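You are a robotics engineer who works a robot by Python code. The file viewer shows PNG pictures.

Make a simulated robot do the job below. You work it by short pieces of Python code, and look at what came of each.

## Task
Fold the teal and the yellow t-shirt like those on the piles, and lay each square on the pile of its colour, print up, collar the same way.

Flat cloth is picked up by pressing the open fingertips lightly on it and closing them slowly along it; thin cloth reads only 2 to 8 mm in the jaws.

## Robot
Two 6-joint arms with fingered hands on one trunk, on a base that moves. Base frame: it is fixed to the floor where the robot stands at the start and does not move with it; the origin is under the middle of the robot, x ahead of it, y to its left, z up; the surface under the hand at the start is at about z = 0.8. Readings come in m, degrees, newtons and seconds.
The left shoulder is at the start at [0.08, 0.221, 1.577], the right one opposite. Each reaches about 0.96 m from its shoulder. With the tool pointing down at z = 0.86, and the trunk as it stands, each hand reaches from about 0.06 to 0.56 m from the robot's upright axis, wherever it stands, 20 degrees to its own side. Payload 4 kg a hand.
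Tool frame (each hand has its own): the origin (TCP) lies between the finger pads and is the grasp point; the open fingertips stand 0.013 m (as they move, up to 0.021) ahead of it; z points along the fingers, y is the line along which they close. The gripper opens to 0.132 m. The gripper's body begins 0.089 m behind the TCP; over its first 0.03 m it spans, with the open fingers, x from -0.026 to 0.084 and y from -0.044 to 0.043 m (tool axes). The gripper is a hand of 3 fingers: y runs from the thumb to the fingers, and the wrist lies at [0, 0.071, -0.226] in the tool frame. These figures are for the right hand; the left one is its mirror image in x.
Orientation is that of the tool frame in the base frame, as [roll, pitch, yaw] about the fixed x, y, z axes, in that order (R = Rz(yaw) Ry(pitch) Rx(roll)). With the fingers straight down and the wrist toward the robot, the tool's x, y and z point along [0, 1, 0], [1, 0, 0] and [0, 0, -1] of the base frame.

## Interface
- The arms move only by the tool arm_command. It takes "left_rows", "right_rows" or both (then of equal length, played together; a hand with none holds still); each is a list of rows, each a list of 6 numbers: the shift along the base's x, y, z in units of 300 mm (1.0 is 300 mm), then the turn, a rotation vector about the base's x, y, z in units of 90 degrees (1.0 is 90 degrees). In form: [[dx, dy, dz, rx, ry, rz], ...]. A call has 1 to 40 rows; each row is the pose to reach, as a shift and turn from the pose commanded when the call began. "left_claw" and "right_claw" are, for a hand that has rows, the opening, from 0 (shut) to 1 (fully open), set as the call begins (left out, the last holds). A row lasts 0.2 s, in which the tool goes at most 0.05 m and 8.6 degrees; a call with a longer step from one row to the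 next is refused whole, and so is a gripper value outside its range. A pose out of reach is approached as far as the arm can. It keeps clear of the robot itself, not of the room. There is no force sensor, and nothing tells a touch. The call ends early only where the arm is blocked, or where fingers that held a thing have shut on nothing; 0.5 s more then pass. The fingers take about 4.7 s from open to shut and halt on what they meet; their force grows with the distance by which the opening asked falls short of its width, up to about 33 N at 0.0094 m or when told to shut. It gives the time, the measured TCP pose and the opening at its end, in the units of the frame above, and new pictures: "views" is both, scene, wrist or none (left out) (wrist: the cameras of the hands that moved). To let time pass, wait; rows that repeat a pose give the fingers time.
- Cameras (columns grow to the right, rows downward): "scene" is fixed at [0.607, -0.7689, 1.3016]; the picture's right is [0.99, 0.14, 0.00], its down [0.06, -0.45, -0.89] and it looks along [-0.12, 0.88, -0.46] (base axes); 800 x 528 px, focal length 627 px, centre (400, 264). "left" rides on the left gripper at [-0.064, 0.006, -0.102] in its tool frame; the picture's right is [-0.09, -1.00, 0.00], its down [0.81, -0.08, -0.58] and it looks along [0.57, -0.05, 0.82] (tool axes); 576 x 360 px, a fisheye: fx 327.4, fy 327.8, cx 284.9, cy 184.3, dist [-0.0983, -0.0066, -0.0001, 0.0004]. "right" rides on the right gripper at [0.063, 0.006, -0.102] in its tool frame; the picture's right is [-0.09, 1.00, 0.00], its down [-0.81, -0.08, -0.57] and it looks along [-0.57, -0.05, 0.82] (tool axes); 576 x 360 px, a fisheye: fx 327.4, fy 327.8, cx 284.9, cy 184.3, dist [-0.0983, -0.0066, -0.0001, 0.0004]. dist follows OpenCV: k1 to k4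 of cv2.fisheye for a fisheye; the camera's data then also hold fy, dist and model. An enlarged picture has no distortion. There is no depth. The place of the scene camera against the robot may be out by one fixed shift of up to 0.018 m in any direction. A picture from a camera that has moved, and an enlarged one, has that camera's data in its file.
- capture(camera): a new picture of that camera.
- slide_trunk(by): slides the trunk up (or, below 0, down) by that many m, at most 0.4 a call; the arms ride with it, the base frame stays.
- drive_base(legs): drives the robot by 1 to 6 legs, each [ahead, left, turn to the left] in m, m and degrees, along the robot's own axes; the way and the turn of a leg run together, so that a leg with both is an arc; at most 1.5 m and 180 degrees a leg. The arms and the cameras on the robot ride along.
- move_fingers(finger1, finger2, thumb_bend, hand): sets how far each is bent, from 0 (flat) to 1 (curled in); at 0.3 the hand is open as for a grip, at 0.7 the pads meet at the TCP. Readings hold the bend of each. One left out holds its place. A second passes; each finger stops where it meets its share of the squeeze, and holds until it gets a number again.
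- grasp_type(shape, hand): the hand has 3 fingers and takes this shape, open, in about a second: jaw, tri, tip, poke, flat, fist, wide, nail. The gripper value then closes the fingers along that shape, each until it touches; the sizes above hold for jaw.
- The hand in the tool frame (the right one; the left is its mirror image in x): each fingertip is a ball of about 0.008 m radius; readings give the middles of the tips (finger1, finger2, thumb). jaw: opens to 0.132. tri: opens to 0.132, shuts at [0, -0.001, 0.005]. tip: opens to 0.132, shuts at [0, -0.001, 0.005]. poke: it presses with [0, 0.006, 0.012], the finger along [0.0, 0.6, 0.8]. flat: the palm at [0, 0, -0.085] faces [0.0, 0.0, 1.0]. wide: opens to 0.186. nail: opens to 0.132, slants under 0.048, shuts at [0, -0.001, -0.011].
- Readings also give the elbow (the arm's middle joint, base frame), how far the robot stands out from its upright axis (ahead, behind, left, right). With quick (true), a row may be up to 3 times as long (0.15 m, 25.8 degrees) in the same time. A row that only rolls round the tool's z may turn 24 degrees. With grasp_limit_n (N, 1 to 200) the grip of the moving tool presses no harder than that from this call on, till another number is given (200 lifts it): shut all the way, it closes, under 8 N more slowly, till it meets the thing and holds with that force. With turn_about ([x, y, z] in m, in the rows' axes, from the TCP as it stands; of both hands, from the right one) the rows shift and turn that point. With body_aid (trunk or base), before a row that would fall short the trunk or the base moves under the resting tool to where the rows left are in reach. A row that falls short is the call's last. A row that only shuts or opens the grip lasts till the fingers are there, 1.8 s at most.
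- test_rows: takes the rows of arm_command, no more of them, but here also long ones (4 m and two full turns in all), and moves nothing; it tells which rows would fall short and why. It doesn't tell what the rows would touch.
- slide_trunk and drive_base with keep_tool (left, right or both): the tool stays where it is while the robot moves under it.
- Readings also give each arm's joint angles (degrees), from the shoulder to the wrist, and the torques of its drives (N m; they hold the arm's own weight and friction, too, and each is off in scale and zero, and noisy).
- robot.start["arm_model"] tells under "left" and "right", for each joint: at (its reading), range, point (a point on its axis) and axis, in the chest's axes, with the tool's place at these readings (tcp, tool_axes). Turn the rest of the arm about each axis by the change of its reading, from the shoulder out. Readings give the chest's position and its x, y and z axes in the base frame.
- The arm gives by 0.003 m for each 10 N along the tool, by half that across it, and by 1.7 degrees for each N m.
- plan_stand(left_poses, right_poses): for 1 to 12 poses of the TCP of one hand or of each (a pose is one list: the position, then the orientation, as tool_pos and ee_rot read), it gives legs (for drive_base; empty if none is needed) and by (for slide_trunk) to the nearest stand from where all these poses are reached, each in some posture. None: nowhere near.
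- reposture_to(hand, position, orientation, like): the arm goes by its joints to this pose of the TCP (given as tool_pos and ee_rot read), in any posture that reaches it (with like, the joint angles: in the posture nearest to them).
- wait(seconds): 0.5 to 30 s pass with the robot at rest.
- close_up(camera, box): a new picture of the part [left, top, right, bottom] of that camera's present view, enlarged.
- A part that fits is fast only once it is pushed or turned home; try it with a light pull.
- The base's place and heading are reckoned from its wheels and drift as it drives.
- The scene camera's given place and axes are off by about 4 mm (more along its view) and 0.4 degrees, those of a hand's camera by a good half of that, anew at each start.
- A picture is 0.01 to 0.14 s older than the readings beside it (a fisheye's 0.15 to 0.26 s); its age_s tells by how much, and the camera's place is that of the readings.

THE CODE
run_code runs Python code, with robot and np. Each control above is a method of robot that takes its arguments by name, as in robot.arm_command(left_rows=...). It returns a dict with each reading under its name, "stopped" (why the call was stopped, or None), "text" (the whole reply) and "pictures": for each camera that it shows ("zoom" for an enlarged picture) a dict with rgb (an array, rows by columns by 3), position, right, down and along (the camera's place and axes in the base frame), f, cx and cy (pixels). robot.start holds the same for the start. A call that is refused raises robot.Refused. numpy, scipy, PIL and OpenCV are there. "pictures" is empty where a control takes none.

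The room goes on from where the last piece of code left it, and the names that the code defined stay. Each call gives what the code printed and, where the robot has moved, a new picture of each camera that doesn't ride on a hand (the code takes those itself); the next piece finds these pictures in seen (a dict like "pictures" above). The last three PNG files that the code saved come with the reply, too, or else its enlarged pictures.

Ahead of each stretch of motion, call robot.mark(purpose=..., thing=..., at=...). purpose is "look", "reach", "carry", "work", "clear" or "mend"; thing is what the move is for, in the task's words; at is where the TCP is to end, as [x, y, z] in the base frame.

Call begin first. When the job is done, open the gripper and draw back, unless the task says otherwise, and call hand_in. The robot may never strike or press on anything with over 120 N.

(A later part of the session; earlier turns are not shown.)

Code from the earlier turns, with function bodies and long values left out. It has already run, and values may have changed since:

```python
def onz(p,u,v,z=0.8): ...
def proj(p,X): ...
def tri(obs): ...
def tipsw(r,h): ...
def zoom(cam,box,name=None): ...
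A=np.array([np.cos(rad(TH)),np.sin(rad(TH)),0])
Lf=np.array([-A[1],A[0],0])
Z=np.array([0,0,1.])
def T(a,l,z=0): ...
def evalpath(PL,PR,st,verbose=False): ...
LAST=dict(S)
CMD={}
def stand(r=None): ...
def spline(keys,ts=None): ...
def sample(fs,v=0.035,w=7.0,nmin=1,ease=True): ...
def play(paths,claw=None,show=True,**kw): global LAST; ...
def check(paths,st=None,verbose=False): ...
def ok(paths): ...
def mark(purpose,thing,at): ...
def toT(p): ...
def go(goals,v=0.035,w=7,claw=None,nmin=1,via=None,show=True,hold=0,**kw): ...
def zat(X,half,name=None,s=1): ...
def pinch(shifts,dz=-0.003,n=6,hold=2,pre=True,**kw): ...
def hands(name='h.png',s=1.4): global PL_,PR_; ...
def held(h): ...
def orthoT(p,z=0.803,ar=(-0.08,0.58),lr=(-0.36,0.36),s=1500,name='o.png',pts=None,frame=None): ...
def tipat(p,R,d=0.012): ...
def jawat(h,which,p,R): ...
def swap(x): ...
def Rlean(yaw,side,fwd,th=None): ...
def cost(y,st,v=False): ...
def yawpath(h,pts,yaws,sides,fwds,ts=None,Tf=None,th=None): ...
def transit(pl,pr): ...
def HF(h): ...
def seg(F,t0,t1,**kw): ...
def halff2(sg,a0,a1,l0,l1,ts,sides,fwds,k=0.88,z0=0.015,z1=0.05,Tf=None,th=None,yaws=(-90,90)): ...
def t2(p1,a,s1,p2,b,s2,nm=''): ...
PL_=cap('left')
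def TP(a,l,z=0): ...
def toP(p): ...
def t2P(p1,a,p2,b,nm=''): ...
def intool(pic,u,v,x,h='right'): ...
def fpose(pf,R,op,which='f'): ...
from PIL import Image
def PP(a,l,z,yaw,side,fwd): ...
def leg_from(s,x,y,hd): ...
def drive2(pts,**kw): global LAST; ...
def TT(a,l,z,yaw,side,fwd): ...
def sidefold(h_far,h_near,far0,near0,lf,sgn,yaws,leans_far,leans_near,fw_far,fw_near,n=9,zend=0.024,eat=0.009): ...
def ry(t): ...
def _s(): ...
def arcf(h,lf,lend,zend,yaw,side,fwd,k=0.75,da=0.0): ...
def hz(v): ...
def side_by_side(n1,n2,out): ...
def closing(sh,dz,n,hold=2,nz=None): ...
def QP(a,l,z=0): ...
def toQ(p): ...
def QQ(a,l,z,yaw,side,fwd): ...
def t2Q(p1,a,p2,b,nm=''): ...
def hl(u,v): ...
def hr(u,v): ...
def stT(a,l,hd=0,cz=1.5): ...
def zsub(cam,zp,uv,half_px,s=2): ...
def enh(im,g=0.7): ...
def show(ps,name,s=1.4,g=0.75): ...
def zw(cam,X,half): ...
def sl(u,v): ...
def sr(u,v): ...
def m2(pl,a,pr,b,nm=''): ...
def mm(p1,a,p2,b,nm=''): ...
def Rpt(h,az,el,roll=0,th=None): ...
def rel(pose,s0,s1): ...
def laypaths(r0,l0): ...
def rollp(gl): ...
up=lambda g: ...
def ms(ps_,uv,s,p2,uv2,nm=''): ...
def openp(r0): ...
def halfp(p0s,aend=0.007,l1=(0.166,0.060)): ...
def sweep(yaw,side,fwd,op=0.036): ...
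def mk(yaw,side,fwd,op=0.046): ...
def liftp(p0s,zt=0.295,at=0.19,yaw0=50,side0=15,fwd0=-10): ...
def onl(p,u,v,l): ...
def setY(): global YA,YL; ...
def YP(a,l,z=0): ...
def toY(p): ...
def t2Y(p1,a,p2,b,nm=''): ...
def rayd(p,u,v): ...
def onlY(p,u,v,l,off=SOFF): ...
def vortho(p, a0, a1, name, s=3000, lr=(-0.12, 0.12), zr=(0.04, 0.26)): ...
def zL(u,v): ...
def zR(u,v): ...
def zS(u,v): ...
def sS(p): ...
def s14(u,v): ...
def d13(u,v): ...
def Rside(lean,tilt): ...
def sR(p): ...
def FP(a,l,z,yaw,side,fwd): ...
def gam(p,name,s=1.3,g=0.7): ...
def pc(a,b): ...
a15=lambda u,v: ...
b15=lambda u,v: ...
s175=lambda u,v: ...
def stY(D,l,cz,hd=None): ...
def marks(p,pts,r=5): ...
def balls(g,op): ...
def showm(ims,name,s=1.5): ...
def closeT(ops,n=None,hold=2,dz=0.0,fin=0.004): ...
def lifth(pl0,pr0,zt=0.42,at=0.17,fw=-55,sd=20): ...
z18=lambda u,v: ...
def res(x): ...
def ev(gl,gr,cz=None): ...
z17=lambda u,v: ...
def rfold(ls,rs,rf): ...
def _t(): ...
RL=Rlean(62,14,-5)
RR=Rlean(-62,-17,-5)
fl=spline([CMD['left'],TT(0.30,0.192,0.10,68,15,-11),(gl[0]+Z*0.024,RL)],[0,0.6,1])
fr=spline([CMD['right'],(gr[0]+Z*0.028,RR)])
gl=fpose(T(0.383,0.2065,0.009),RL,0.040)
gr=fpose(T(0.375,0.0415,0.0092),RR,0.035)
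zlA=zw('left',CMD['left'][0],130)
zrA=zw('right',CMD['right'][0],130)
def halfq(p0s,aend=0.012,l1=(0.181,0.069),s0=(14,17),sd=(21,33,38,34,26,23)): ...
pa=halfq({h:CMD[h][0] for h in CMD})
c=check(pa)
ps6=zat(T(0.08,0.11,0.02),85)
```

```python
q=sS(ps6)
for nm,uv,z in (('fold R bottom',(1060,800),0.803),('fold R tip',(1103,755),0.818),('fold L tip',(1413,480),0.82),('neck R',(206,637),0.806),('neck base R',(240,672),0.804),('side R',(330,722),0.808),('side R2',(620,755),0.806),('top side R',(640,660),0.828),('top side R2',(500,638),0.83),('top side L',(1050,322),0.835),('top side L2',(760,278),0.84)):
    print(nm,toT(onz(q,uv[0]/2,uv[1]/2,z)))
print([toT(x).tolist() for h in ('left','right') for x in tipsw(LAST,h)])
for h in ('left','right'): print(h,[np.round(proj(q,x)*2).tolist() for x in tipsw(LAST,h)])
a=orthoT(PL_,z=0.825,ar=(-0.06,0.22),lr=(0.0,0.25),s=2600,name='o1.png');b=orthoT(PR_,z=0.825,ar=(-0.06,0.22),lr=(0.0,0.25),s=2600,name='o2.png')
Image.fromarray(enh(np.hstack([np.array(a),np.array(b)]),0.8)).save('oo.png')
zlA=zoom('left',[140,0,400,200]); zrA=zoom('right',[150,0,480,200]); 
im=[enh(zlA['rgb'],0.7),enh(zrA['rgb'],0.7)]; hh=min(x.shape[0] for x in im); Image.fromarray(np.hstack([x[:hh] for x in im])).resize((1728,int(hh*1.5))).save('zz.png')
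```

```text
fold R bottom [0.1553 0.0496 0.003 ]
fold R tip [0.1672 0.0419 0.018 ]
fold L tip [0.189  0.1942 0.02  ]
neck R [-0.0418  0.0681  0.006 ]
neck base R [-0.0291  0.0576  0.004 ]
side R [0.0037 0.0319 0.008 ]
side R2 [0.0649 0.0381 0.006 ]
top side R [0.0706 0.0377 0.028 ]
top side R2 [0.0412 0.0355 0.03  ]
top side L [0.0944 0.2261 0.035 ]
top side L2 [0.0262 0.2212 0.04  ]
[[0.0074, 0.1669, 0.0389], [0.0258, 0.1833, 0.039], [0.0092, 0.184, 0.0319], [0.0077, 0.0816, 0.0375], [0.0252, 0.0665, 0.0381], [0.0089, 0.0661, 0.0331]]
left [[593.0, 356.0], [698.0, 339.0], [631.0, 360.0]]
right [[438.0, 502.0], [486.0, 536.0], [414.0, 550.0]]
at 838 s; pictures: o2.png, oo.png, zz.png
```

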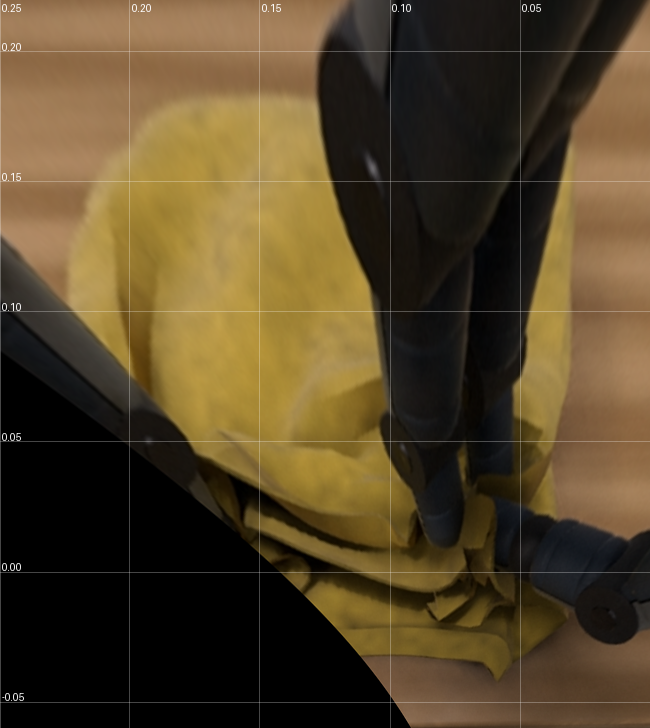

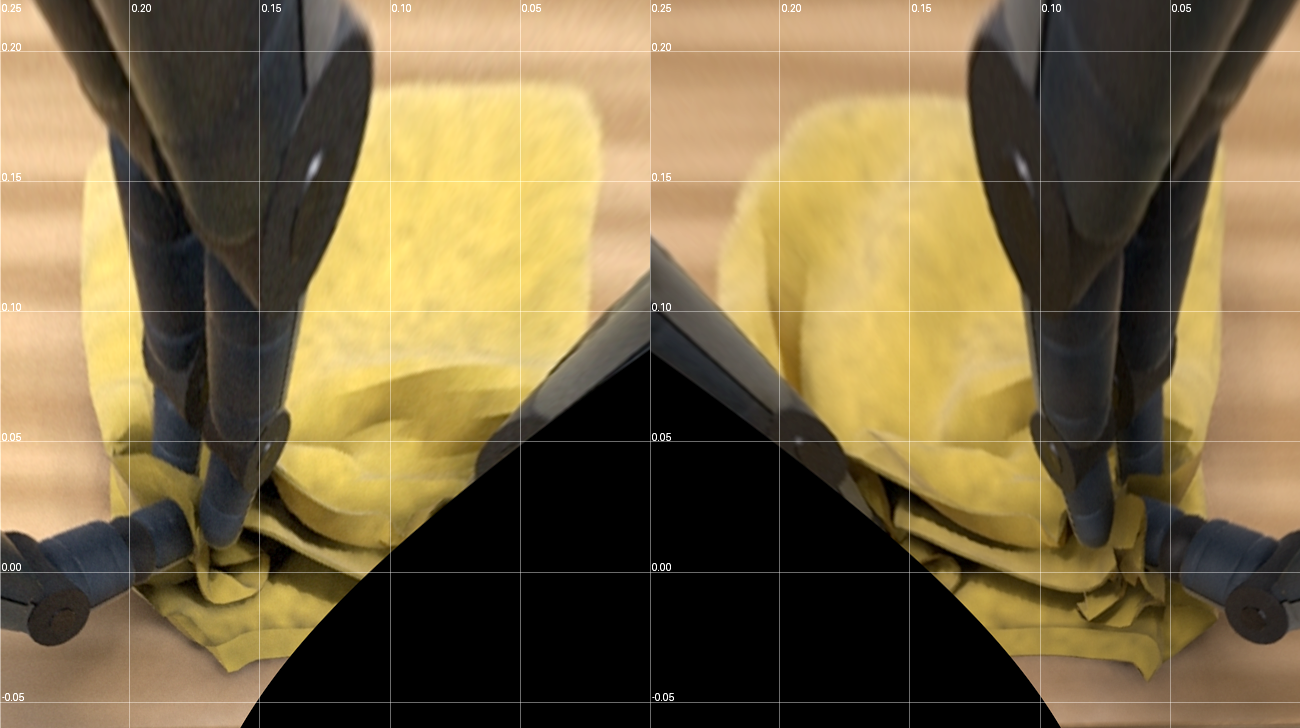

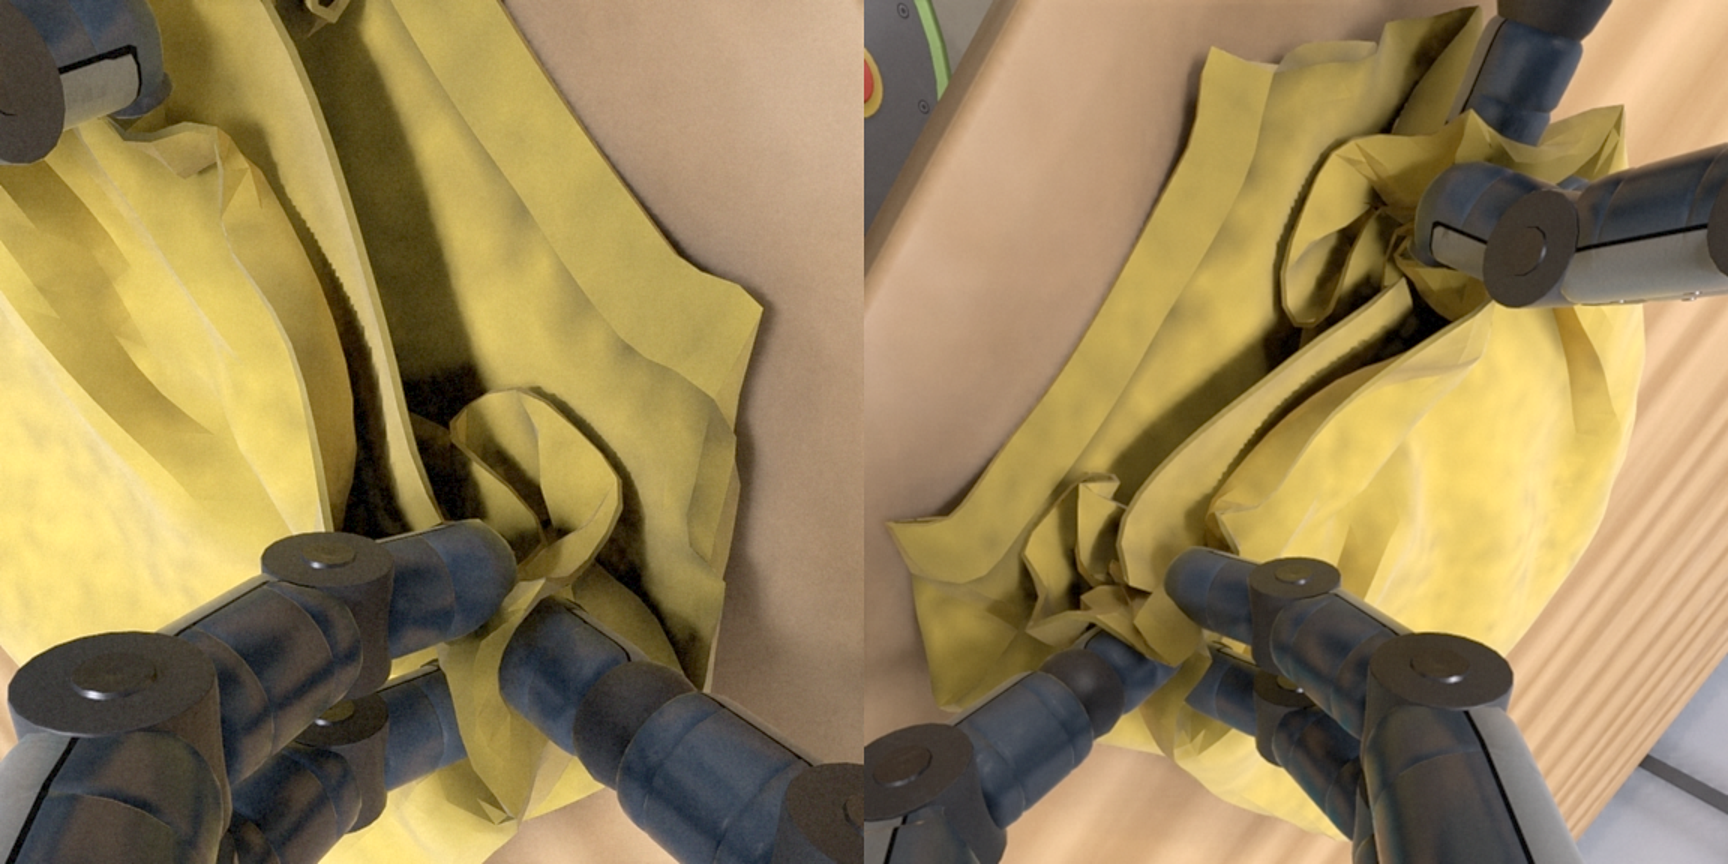

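```python
def _t():
    pa={}
    for h,s in (('left',1),('right',-1)):
        p,R=CMD[h]
        f=yawpath(h,[p,p-A*0.012+s*Lf*0.011-Z*0.002,p-A*0.024+s*Lf*0.024-Z*0.003,p-A*0.021+s*Lf*0.028+Z*0.016,p-A*0.007+s*Lf*0.02+Z*0.032],s*np.array([-48,-48,-49,-50,-52]),s*np.array([23,22,21,18,15]),[-24,-24,-22,-18,-14],ts=[0,0.25,0.55,0.78,1])
        pa[h]=[(p,R)]*2+[f(x) for x in (0.06,0.15,0.25,0.35,0.45,0.55,0.68,0.82,0.94,1)]
    return pa
pa=_t(); print(len(pa['left']),check(pa)); assert ok(pa)
mark('clear','yellow t-shirt: hem corners',pa['right'][-1][0])
play(pa,claw={'left':0.034,'right':0.034})
hands(); ps6=zat(T(0.08,0.11,0.02),85); Image.fromarray(enh(ps6['rgb'],0.8)).resize((1600,1056),Image.LANCZOS).save('a.png')
zlA=zoom('left',[120,0,360,180]); zrA=zoom('right',[200,0,480,180])
im=[enh(zlA['rgb'],0.7),enh(zrA['rgb'],0.7)]; hh=min(x.shape[0] for x in im); Image.fromarray(np.hstack([x[:hh] for x in im])).resize((1728,int(hh*1.5))).save('zz.png')
```

```text
12 (np.float64(28.9), np.float64(0.042), np.float64(7.1))
t 842.1 stopped None base [0.0695, 0.4347, -8.1] chest z 1.5101
  left [0.2898, 0.4819, 0.8727] [159.6, -1.8, 30.0] w 0.0357 err mm [-0.1, -0.2, 0.7] 0.1 q [-48.6, -30.2, 0.0, 116.8, -3.0, -106.0, -3.5]
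  right [0.2668, 0.3317, 0.8723] [159.4, 1.5, 133.5] w 0.0338 err mm [-1.2, -0.0, 0.3] 0.3 q [-49.5, -30.0, 0.0, 116.6, -2.2, -105.9, -2.0]
at 842 s; pictures: scene, h.png, a.png, zz.png
```

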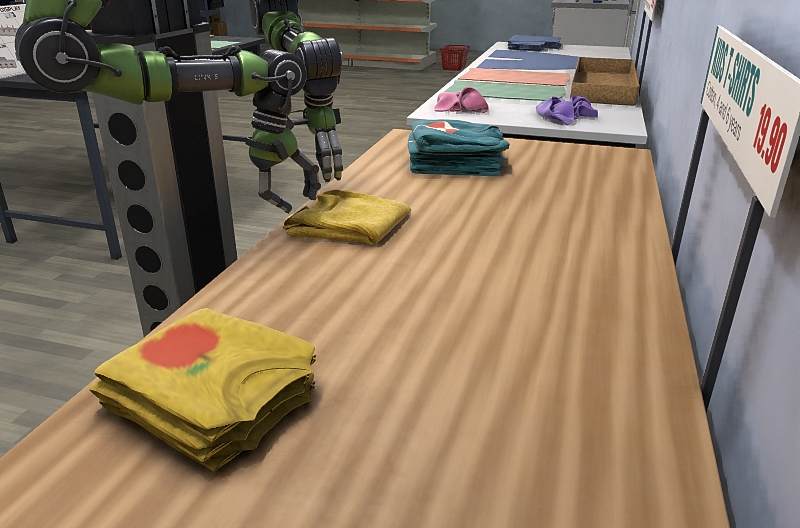

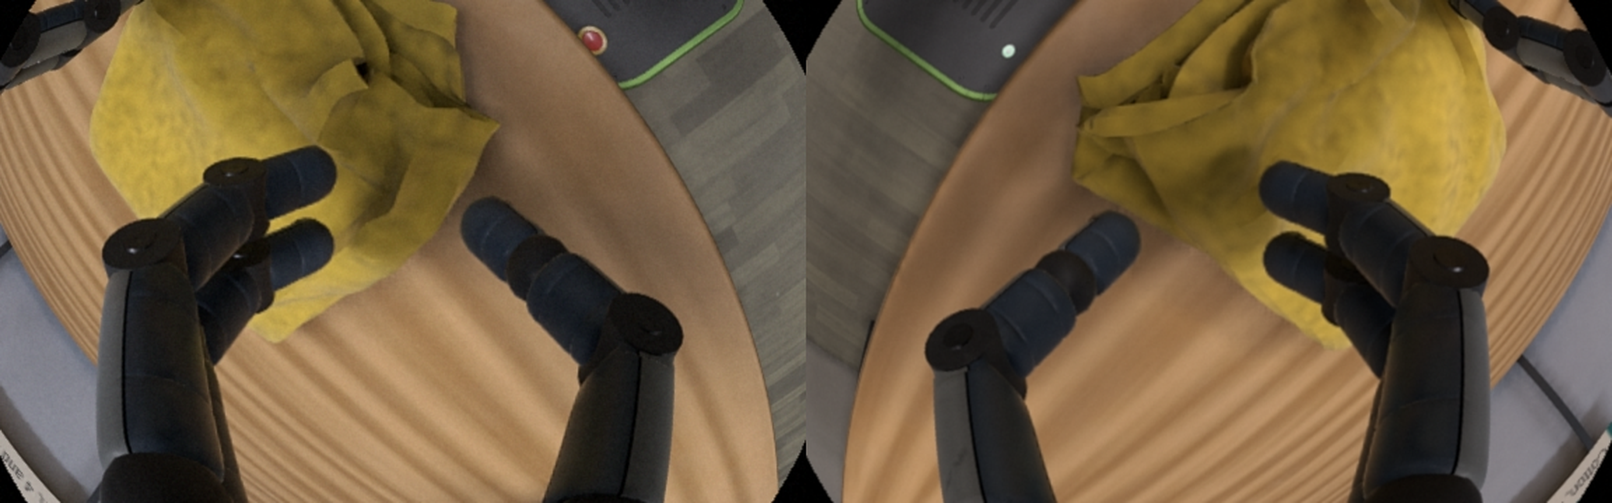

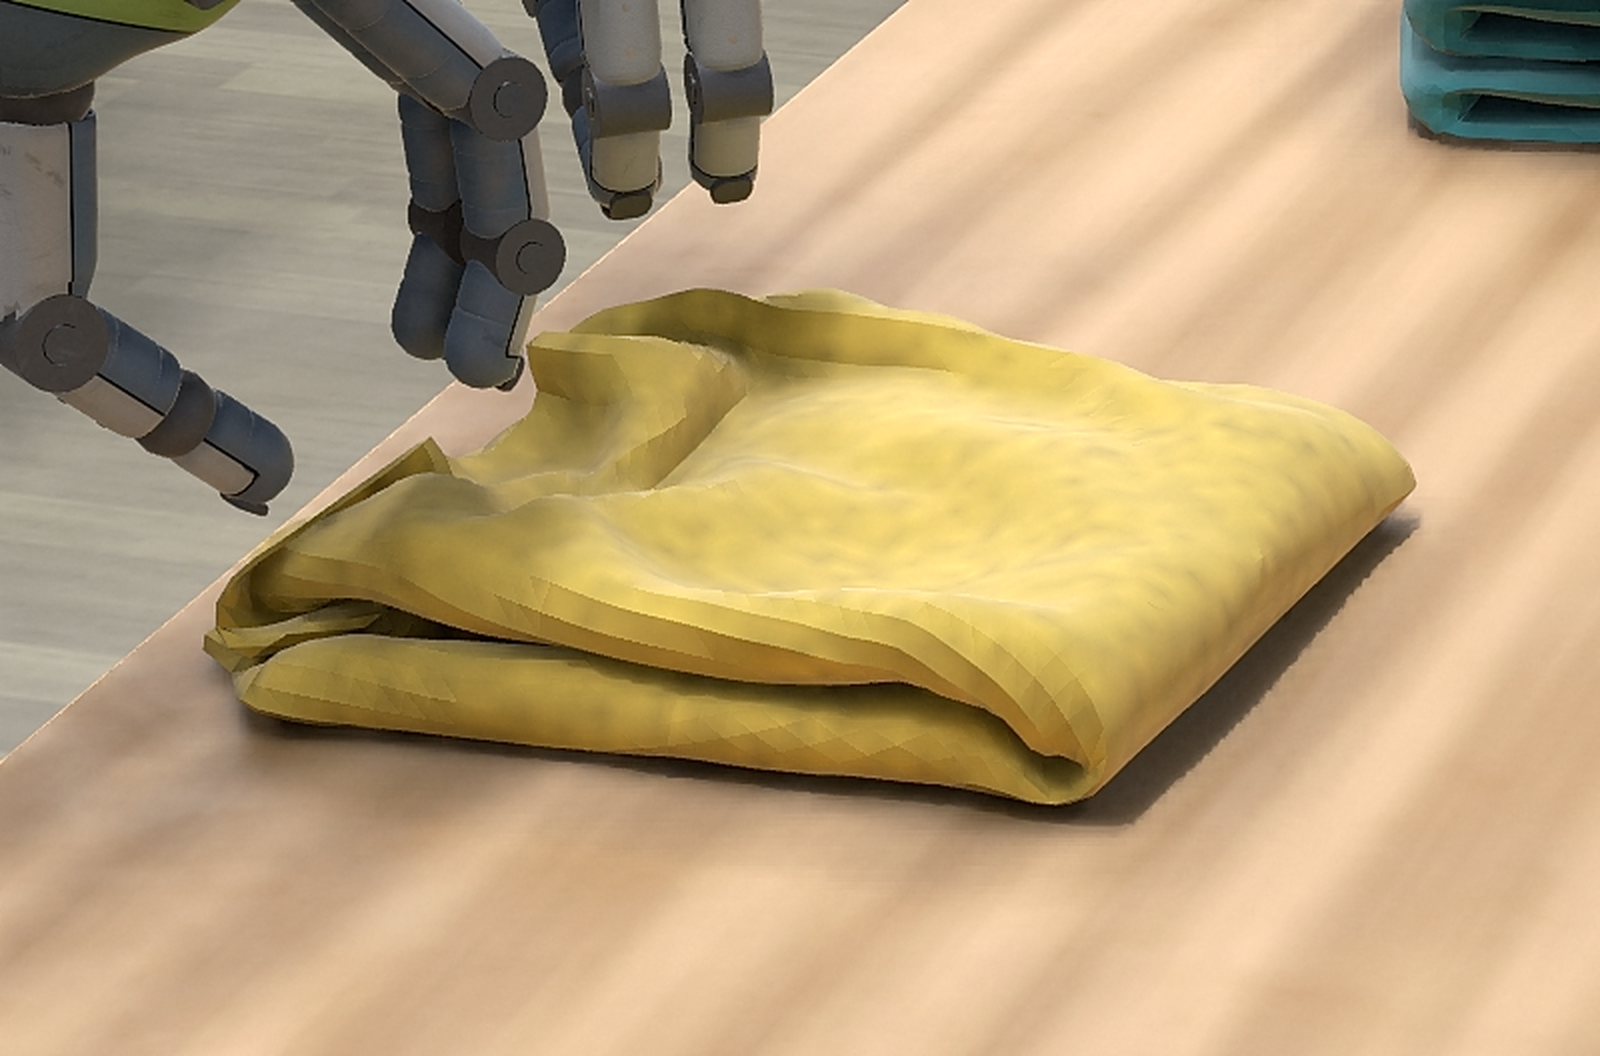

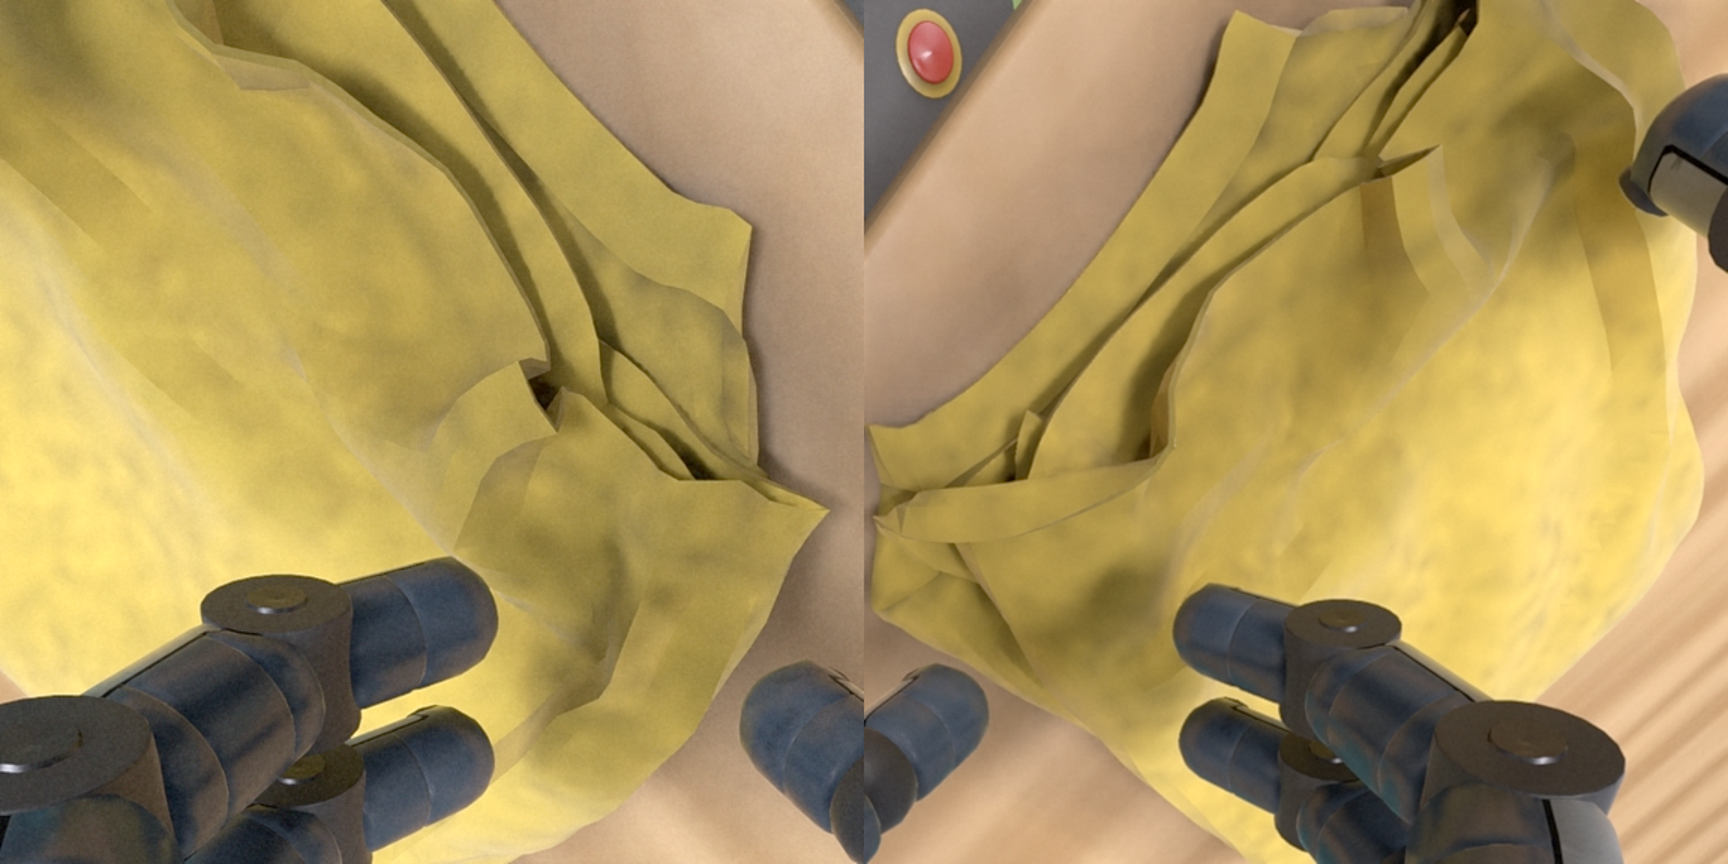

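```python
q=sS(ps6); print(zlA['rgb'].shape,zrA['rgb'].shape)
sx=1728/(zlA['rgb'].shape[1]+zrA['rgb'].shape[1]); W0=zlA['rgb'].shape[1]
L_=lambda u,v:(u/sx,v/1.5); R_=lambda u,v:(u/sx-W0,v/1.5)
for nm,a,b in (('L neck tip',(751,226),(1235,9)),('hem kink',(556,433),(1438,147)),('hem kink2',(524,360),(1380,160))):
    X,e=tri([(zlA,*L_(*a)),(zrA,*R_(*b))]); print(nm,toT(X),e)
for nm,a,b in (('R neck tip',(206,637),(868,427)),('R hem corner',(218,602),(875,517)),('R shoulder',(243,700),(871,610)),('R hem peak',(430,438),(1172,447))):
    X,e=tri([(q,a[0]/2,a[1]/2),(zrA,*R_(*b))]); print(nm,toT(X),e)
X,e=tri([(PL_,*hl(500,125)),(q,572/2,330/2)]); print('L hem corner?',toT(X),e)
for z in (0.01,0.02,0.03): print(z,toT(onz(zlA,*L_(829,510),0.8+z)),toT(onz(zlA,*L_(757,460),0.8+z)),toT(onz(zlA,*L_(714,700),0.8+z)))
a=orthoT(PL_,z=0.815,ar=(-0.07,0.2),lr=(0.0,0.25),s=2800,name=None);b=orthoT(PR_,z=0.815,ar=(-0.07,0.2),lr=(0.0,0.25),s=2800,name=None)
Image.fromarray(enh(np.hstack([np.array(a),np.array(b)]),0.7)).save('oo.png')
```

```text
(576, 576, 3) (576, 576, 3)
L neck tip [-0.031   0.16   -0.0009] [0.001 0.001]
hem kink [0.0029 0.1629 0.0335] [0.0007 0.0007]
hem kink2 [-0.0028  0.1524  0.034 ] [0.0005 0.0005]
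R neck tip [-0.0363  0.0553  0.0118] [0.001 0.001]
R hem corner [-0.0276  0.0444  0.0252] [0.0016 0.0016]
R shoulder [-0.0131  0.0251  0.0134] [0.0009 0.0009]
R hem peak [-0.0002  0.0923  0.0456] [0.0021 0.0021]
L hem corner? [-0.0172  0.203   0.0275] [0.0039 0.0039]
0.01 [-0.0157  0.2034  0.01  ] [-0.0116  0.1885  0.01  ] [0.0276 0.219  0.01  ]
0.02 [-0.0188  0.2022  0.02  ] [-0.015   0.1882  0.02  ] [0.0217 0.2168 0.02  ]
0.03 [-0.022   0.2009  0.03  ] [-0.0185  0.1878  0.03  ] [0.0158 0.2145 0.03  ]
at 842 s; pictures: oo.png
```

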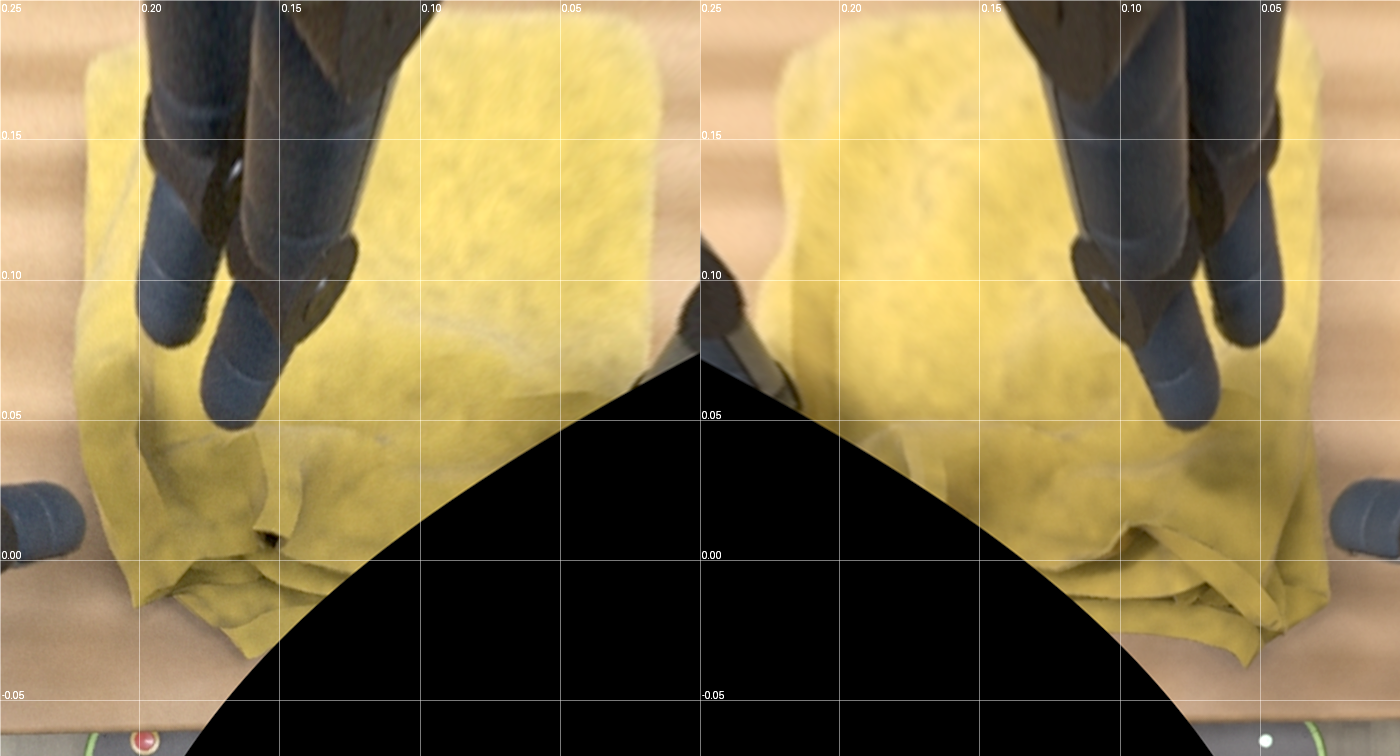

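```python
RL=Rlean(-49,15,-9); RR=Rlean(50,-15,-9)
gl=fpose(T(-0.026,0.2135,0.0075),RL,0.054,'t'); gr=fpose(T(-0.024,0.0115,0.0075),RR,0.052,'t')
print([toT(x).tolist() for x in balls(gl,0.054)],[toT(x).tolist() for x in balls(gr,0.052)])
e={'left':gl[0]+hz(RL[:,1])*0.016,'right':gr[0]+hz(RR[:,1])*0.015}; print([toT(x) for x in e.values()])
print(evalpath([gl,(e['left'],RL)],[gr,(e['right'],RR)],stand()))
for cz,zt in ((1.51,0.235),(1.57,0.295)): print(cz,check(liftp(e,zt,0.185,50,15,-9),(*stand()[:3],cz)))
fl=spline([CMD['left'],(gl[0]+Z*0.036-A*0.001+Lf*0.001,RL)]); fr=spline([CMD['right'],(gr[0]+Z*0.036,RR)])
pa=sample({'left':fl,'right':fr},0.008,6,nmin=3); c=check(pa); print(len(pa['left']),c); assert c[0]>2 and ok(pa)
mark('reach','yellow t-shirt: the packet by its open corners',gr[0])
play(pa,claw={'left':0.054,'right':0.052})
zlA=zw('left',T(0.0,0.185,0.015),140); zrA=zw('right',T(0.0,0.04,0.015),140); showm([marks(zlA,balls(gl,0.054)),marks(zrA,balls(gr,0.052))],'a.png')
```

```text
[[0.01, 0.1546, 0.0282], [0.0282, 0.1702, 0.0269], [-0.026, 0.2135, 0.0075]] [[0.0281, 0.0543, 0.0265], [0.0096, 0.0696, 0.0276], [-0.024, 0.0115, 0.0075]]
[array([0.0068, 0.1768, 0.022 ]), array([0.0068, 0.0473, 0.0217])]
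(np.float64(37.2), np.float64(0.034), np.float64(2.3))
1.51 (np.float64(15.7), np.float64(0.048), np.float64(5.9))
1.57 (np.float64(15.7), np.float64(0.047), np.float64(6.3))
4 (np.float64(30.7), np.float64(0.054), np.float64(2.1))
t 843.5 stopped None base [0.0695, 0.4347, -8.1] chest z 1.5101
  left [0.2787, 0.4716, 0.8582] [162.7, 3.3, 32.2] w 0.0543 err mm [0.2, -0.8, 0.2] 0.3 q [-47.0, -27.4, 0.0, 112.8, 2.1, -108.1, -3.2]
  right [0.2578, 0.3203, 0.8579] [162.7, -2.7, 132.2] w 0.0513 err mm [-0.4, 0.4, 0.2] 0.1 q [-43.6, -29.4, 0.0, 113.9, -0.1, -107.3, -7.2]
at 844 s; pictures: scene, a.png
```

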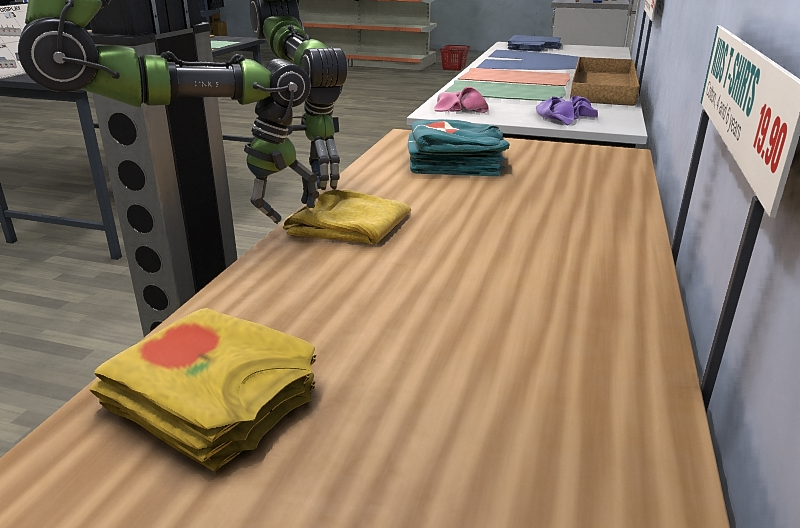

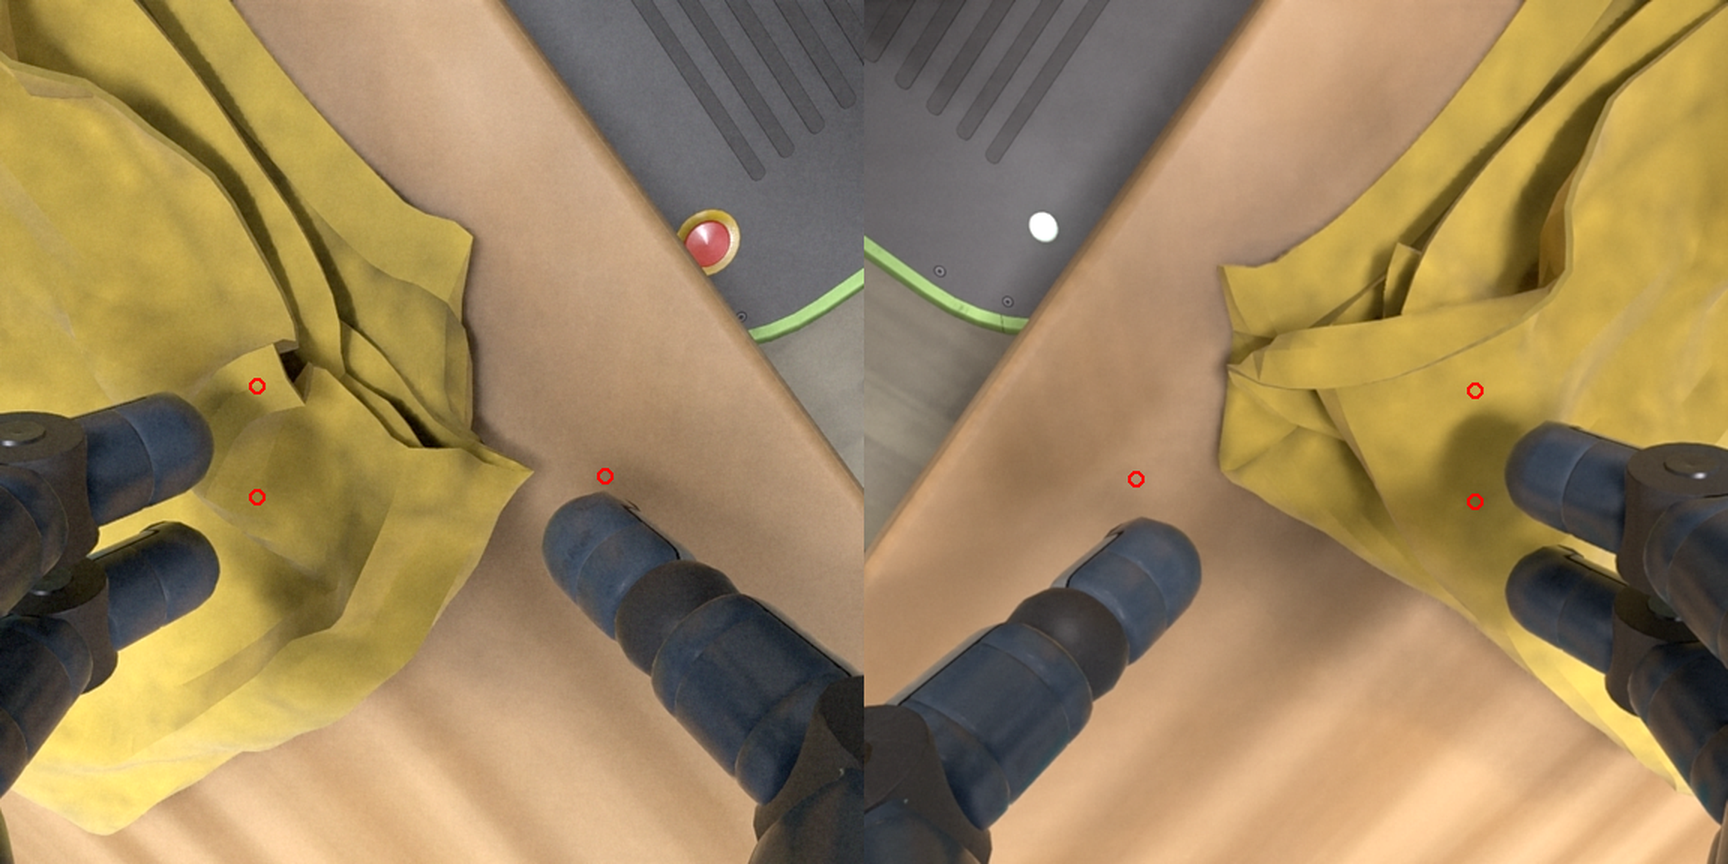

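```python
gl=fpose(T(-0.0235,0.2145,0.007),RL,0.054,'t'); gr=fpose(T(-0.0235,0.0115,0.007),RR,0.052,'t')
go({'left':gl,'right':gr},v=0.012,show=False)
print([toT(x).tolist() for h in ('left','right') for x in tipsw(LAST,h)])
closing({'left':hz(RL[:,1])*0.016,'right':hz(RR[:,1])*0.015},-0.005,10,nz=6)
print(held('left'),held('right'),LAST['left_bend'],LAST['right_bend'])
print([toT(x).tolist() for h in ('left','right') for x in tipsw(LAST,h)])
zlA=zw('left',CMD['left'][0],140); zrA=zw('right',CMD['right'][0],140); show([zlA,zrA],'b.png',1.5)
ps6=zat(T(0.08,0.11,0.02),85); Image.fromarray(enh(ps6['rgb'],0.8)).resize((1600,1056),Image.LANCZOS).save('a.png')
```

```text
[[0.0113, 0.1555, 0.0302], [0.0295, 0.171, 0.0294], [-0.0235, 0.2134, 0.0113], [0.0087, 0.0682, 0.0288], [0.0277, 0.0535, 0.0278], [-0.0232, 0.0125, 0.0104]]
t 848.3 stopped None base [0.0695, 0.4346, -8.1] chest z 1.5102
  left [0.2913, 0.457, 0.8184] [162.5, 3.2, 32.2] w 0.0053 err mm [0.5, -1.6, 1.9] 0.3 q [-46.5, -23.2, 0.0, 103.3, 1.8, -102.7, -3.9]
  right [0.2699, 0.3307, 0.8193] [162.4, -2.8, 132.3] w 0.0023 err mm [-0.1, 1.0, 3.1] 0.4 q [-43.8, -25.8, 0.0, 105.1, 0.1, -101.9, -7.0]
0.0192 0.0169 [0.7, 0.69, 0.68] [0.68, 0.68, 0.71]
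[[0.0065, 0.1614, 0.0163], [0.0266, 0.1764, 0.0167], [0.0041, 0.183, 0.012], [0.0059, 0.0657, 0.0188], [0.0244, 0.0514, 0.0178], [0.0044, 0.0455, 0.0154]]
at 849 s; pictures: scene, b.png, a.png
```

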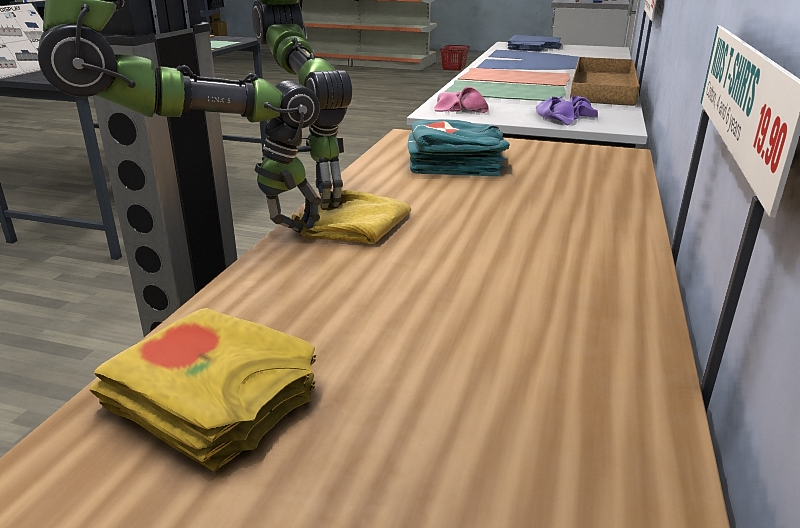

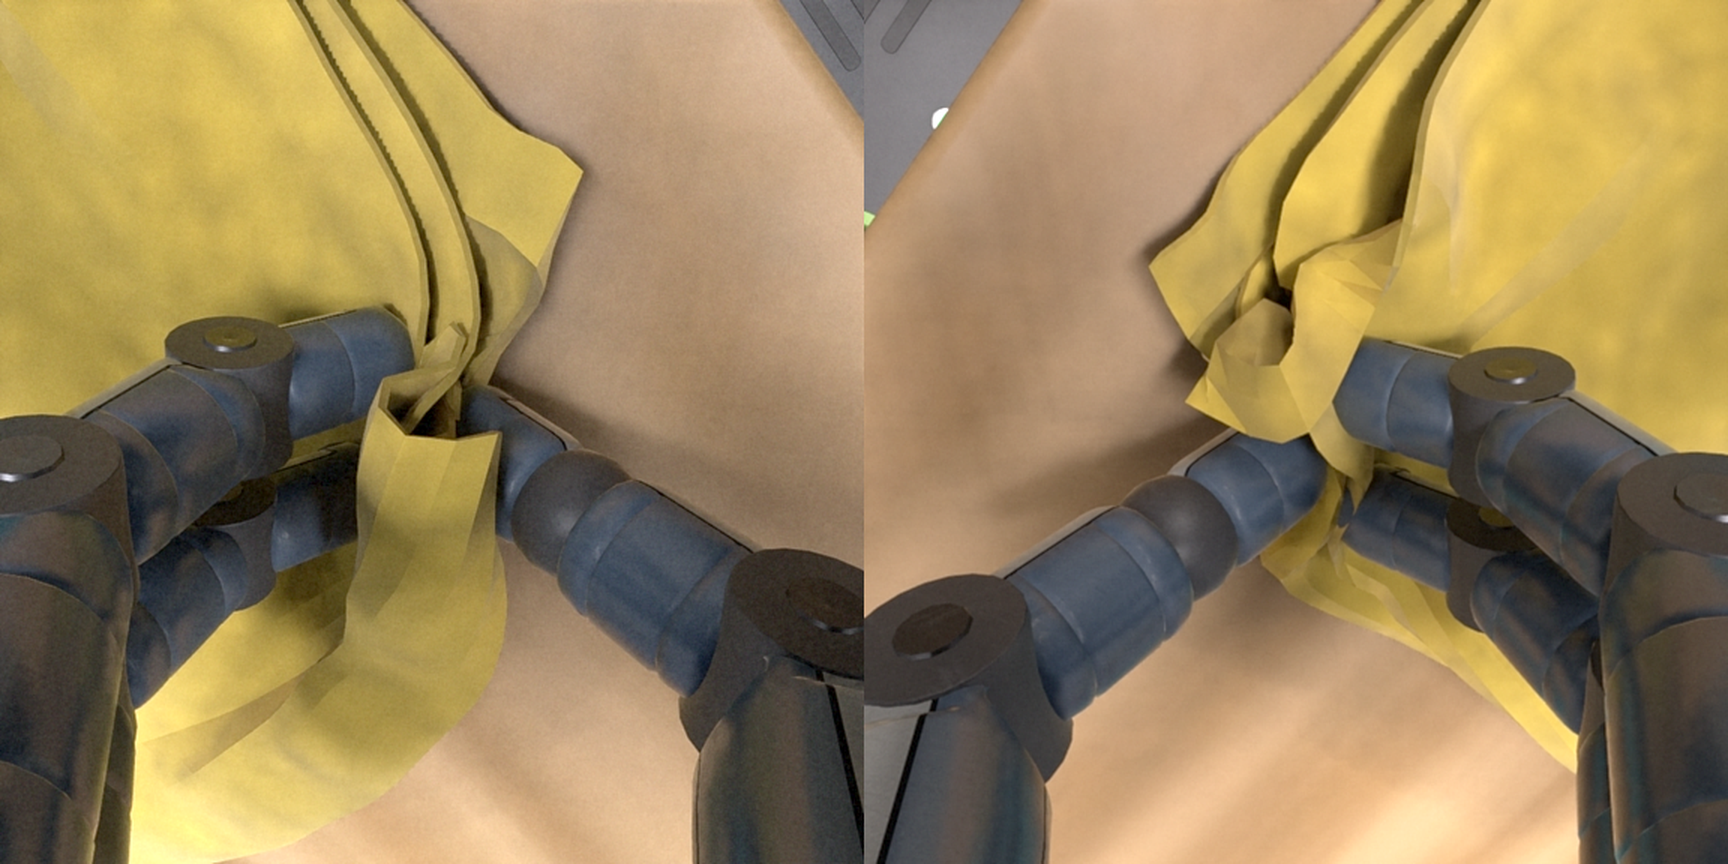

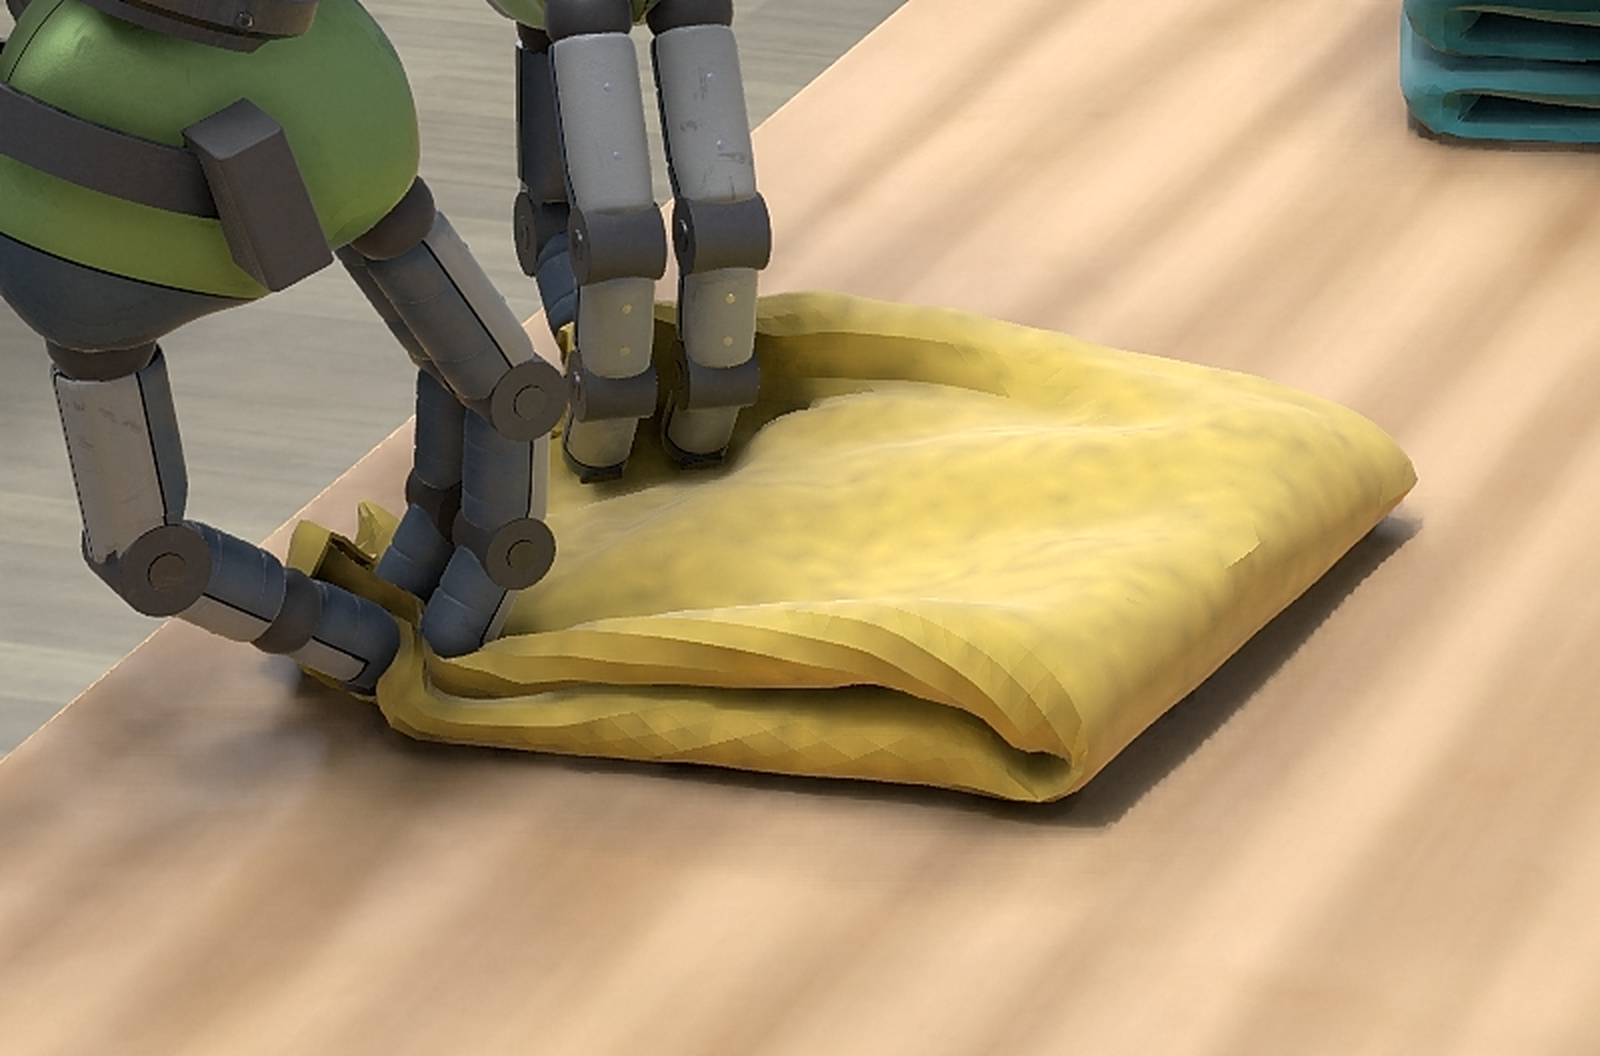

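```python
def liftq(p0s,zt=0.235,at=0.175,yaw0=50,side0=15,fwd0=-9):
    fs={}
    for h,s in (('left',1),('right',-1)):
        p=p0s[h]; a0,l,z0=toT(p); l1=l+0.004*0
        fs[h]=yawpath(h,[p,p+Z*0.03+A*0.004,p+Z*0.075+A*0.022,T(a0+0.08,l,0.155),T(at-0.035,l,zt-0.035),T(at,l,zt)],s*np.array([-yaw0,-yaw0+3,-40,-22,-7,0]),s*np.array([side0,19,28,33,34,33]),[fwd0,-15,-24,-36,-45,-50],ts=[0,0.13,0.32,0.6,0.83,1])
    return sample(fs,0.028,6.5)
PLIFT=liftq({h:CMD[h][0] for h in CMD}); print(len(PLIFT['left']),check(PLIFT)); assert ok(PLIFT)
k=[i for i,x in enumerate(PLIFT['left']) if toT(x[0])[2]>0.085][0]+1
mark('carry','yellow t-shirt: to the yellow pile',(0.35,-0.26,0.89))
play({h:PLIFT[h][:k] for h in PLIFT}); print(held('left'),held('right'))
zlA=zw('left',CMD['left'][0],160); zrA=zw('right',CMD['right'][0],160); show([zlA,zrA],'b.png',1.5)
ps6=zat(T(0.08,0.11,0.05),95); Image.fromarray(enh(ps6['rgb'],0.8)).resize((1600,1056),Image.LANCZOS).save('a.png')
```

```text
12 (np.float64(14.8), np.float64(0.049), np.float64(6.0))
t 851.5 stopped None base [0.0695, 0.4347, -8.1] chest z 1.5101
  left [0.313, 0.4545, 0.8935] [143.3, 5.5, 39.9] w 0.0053 err mm [-0.3, -0.8, 0.7] 0.3 q [-39.7, -35.0, 0.0, 120.4, 5.4, -88.9, -2.8]
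  right [0.291, 0.3265, 0.8925] [143.1, -5.9, 123.2] w 0.0023 err mm [-1.5, 0.0, -0.1] 0.2 q [-33.9, -37.7, 0.0, 121.3, 5.4, -87.4, -7.9]
0.0192 0.0139
at 853 s; pictures: scene, b.png, a.png
```

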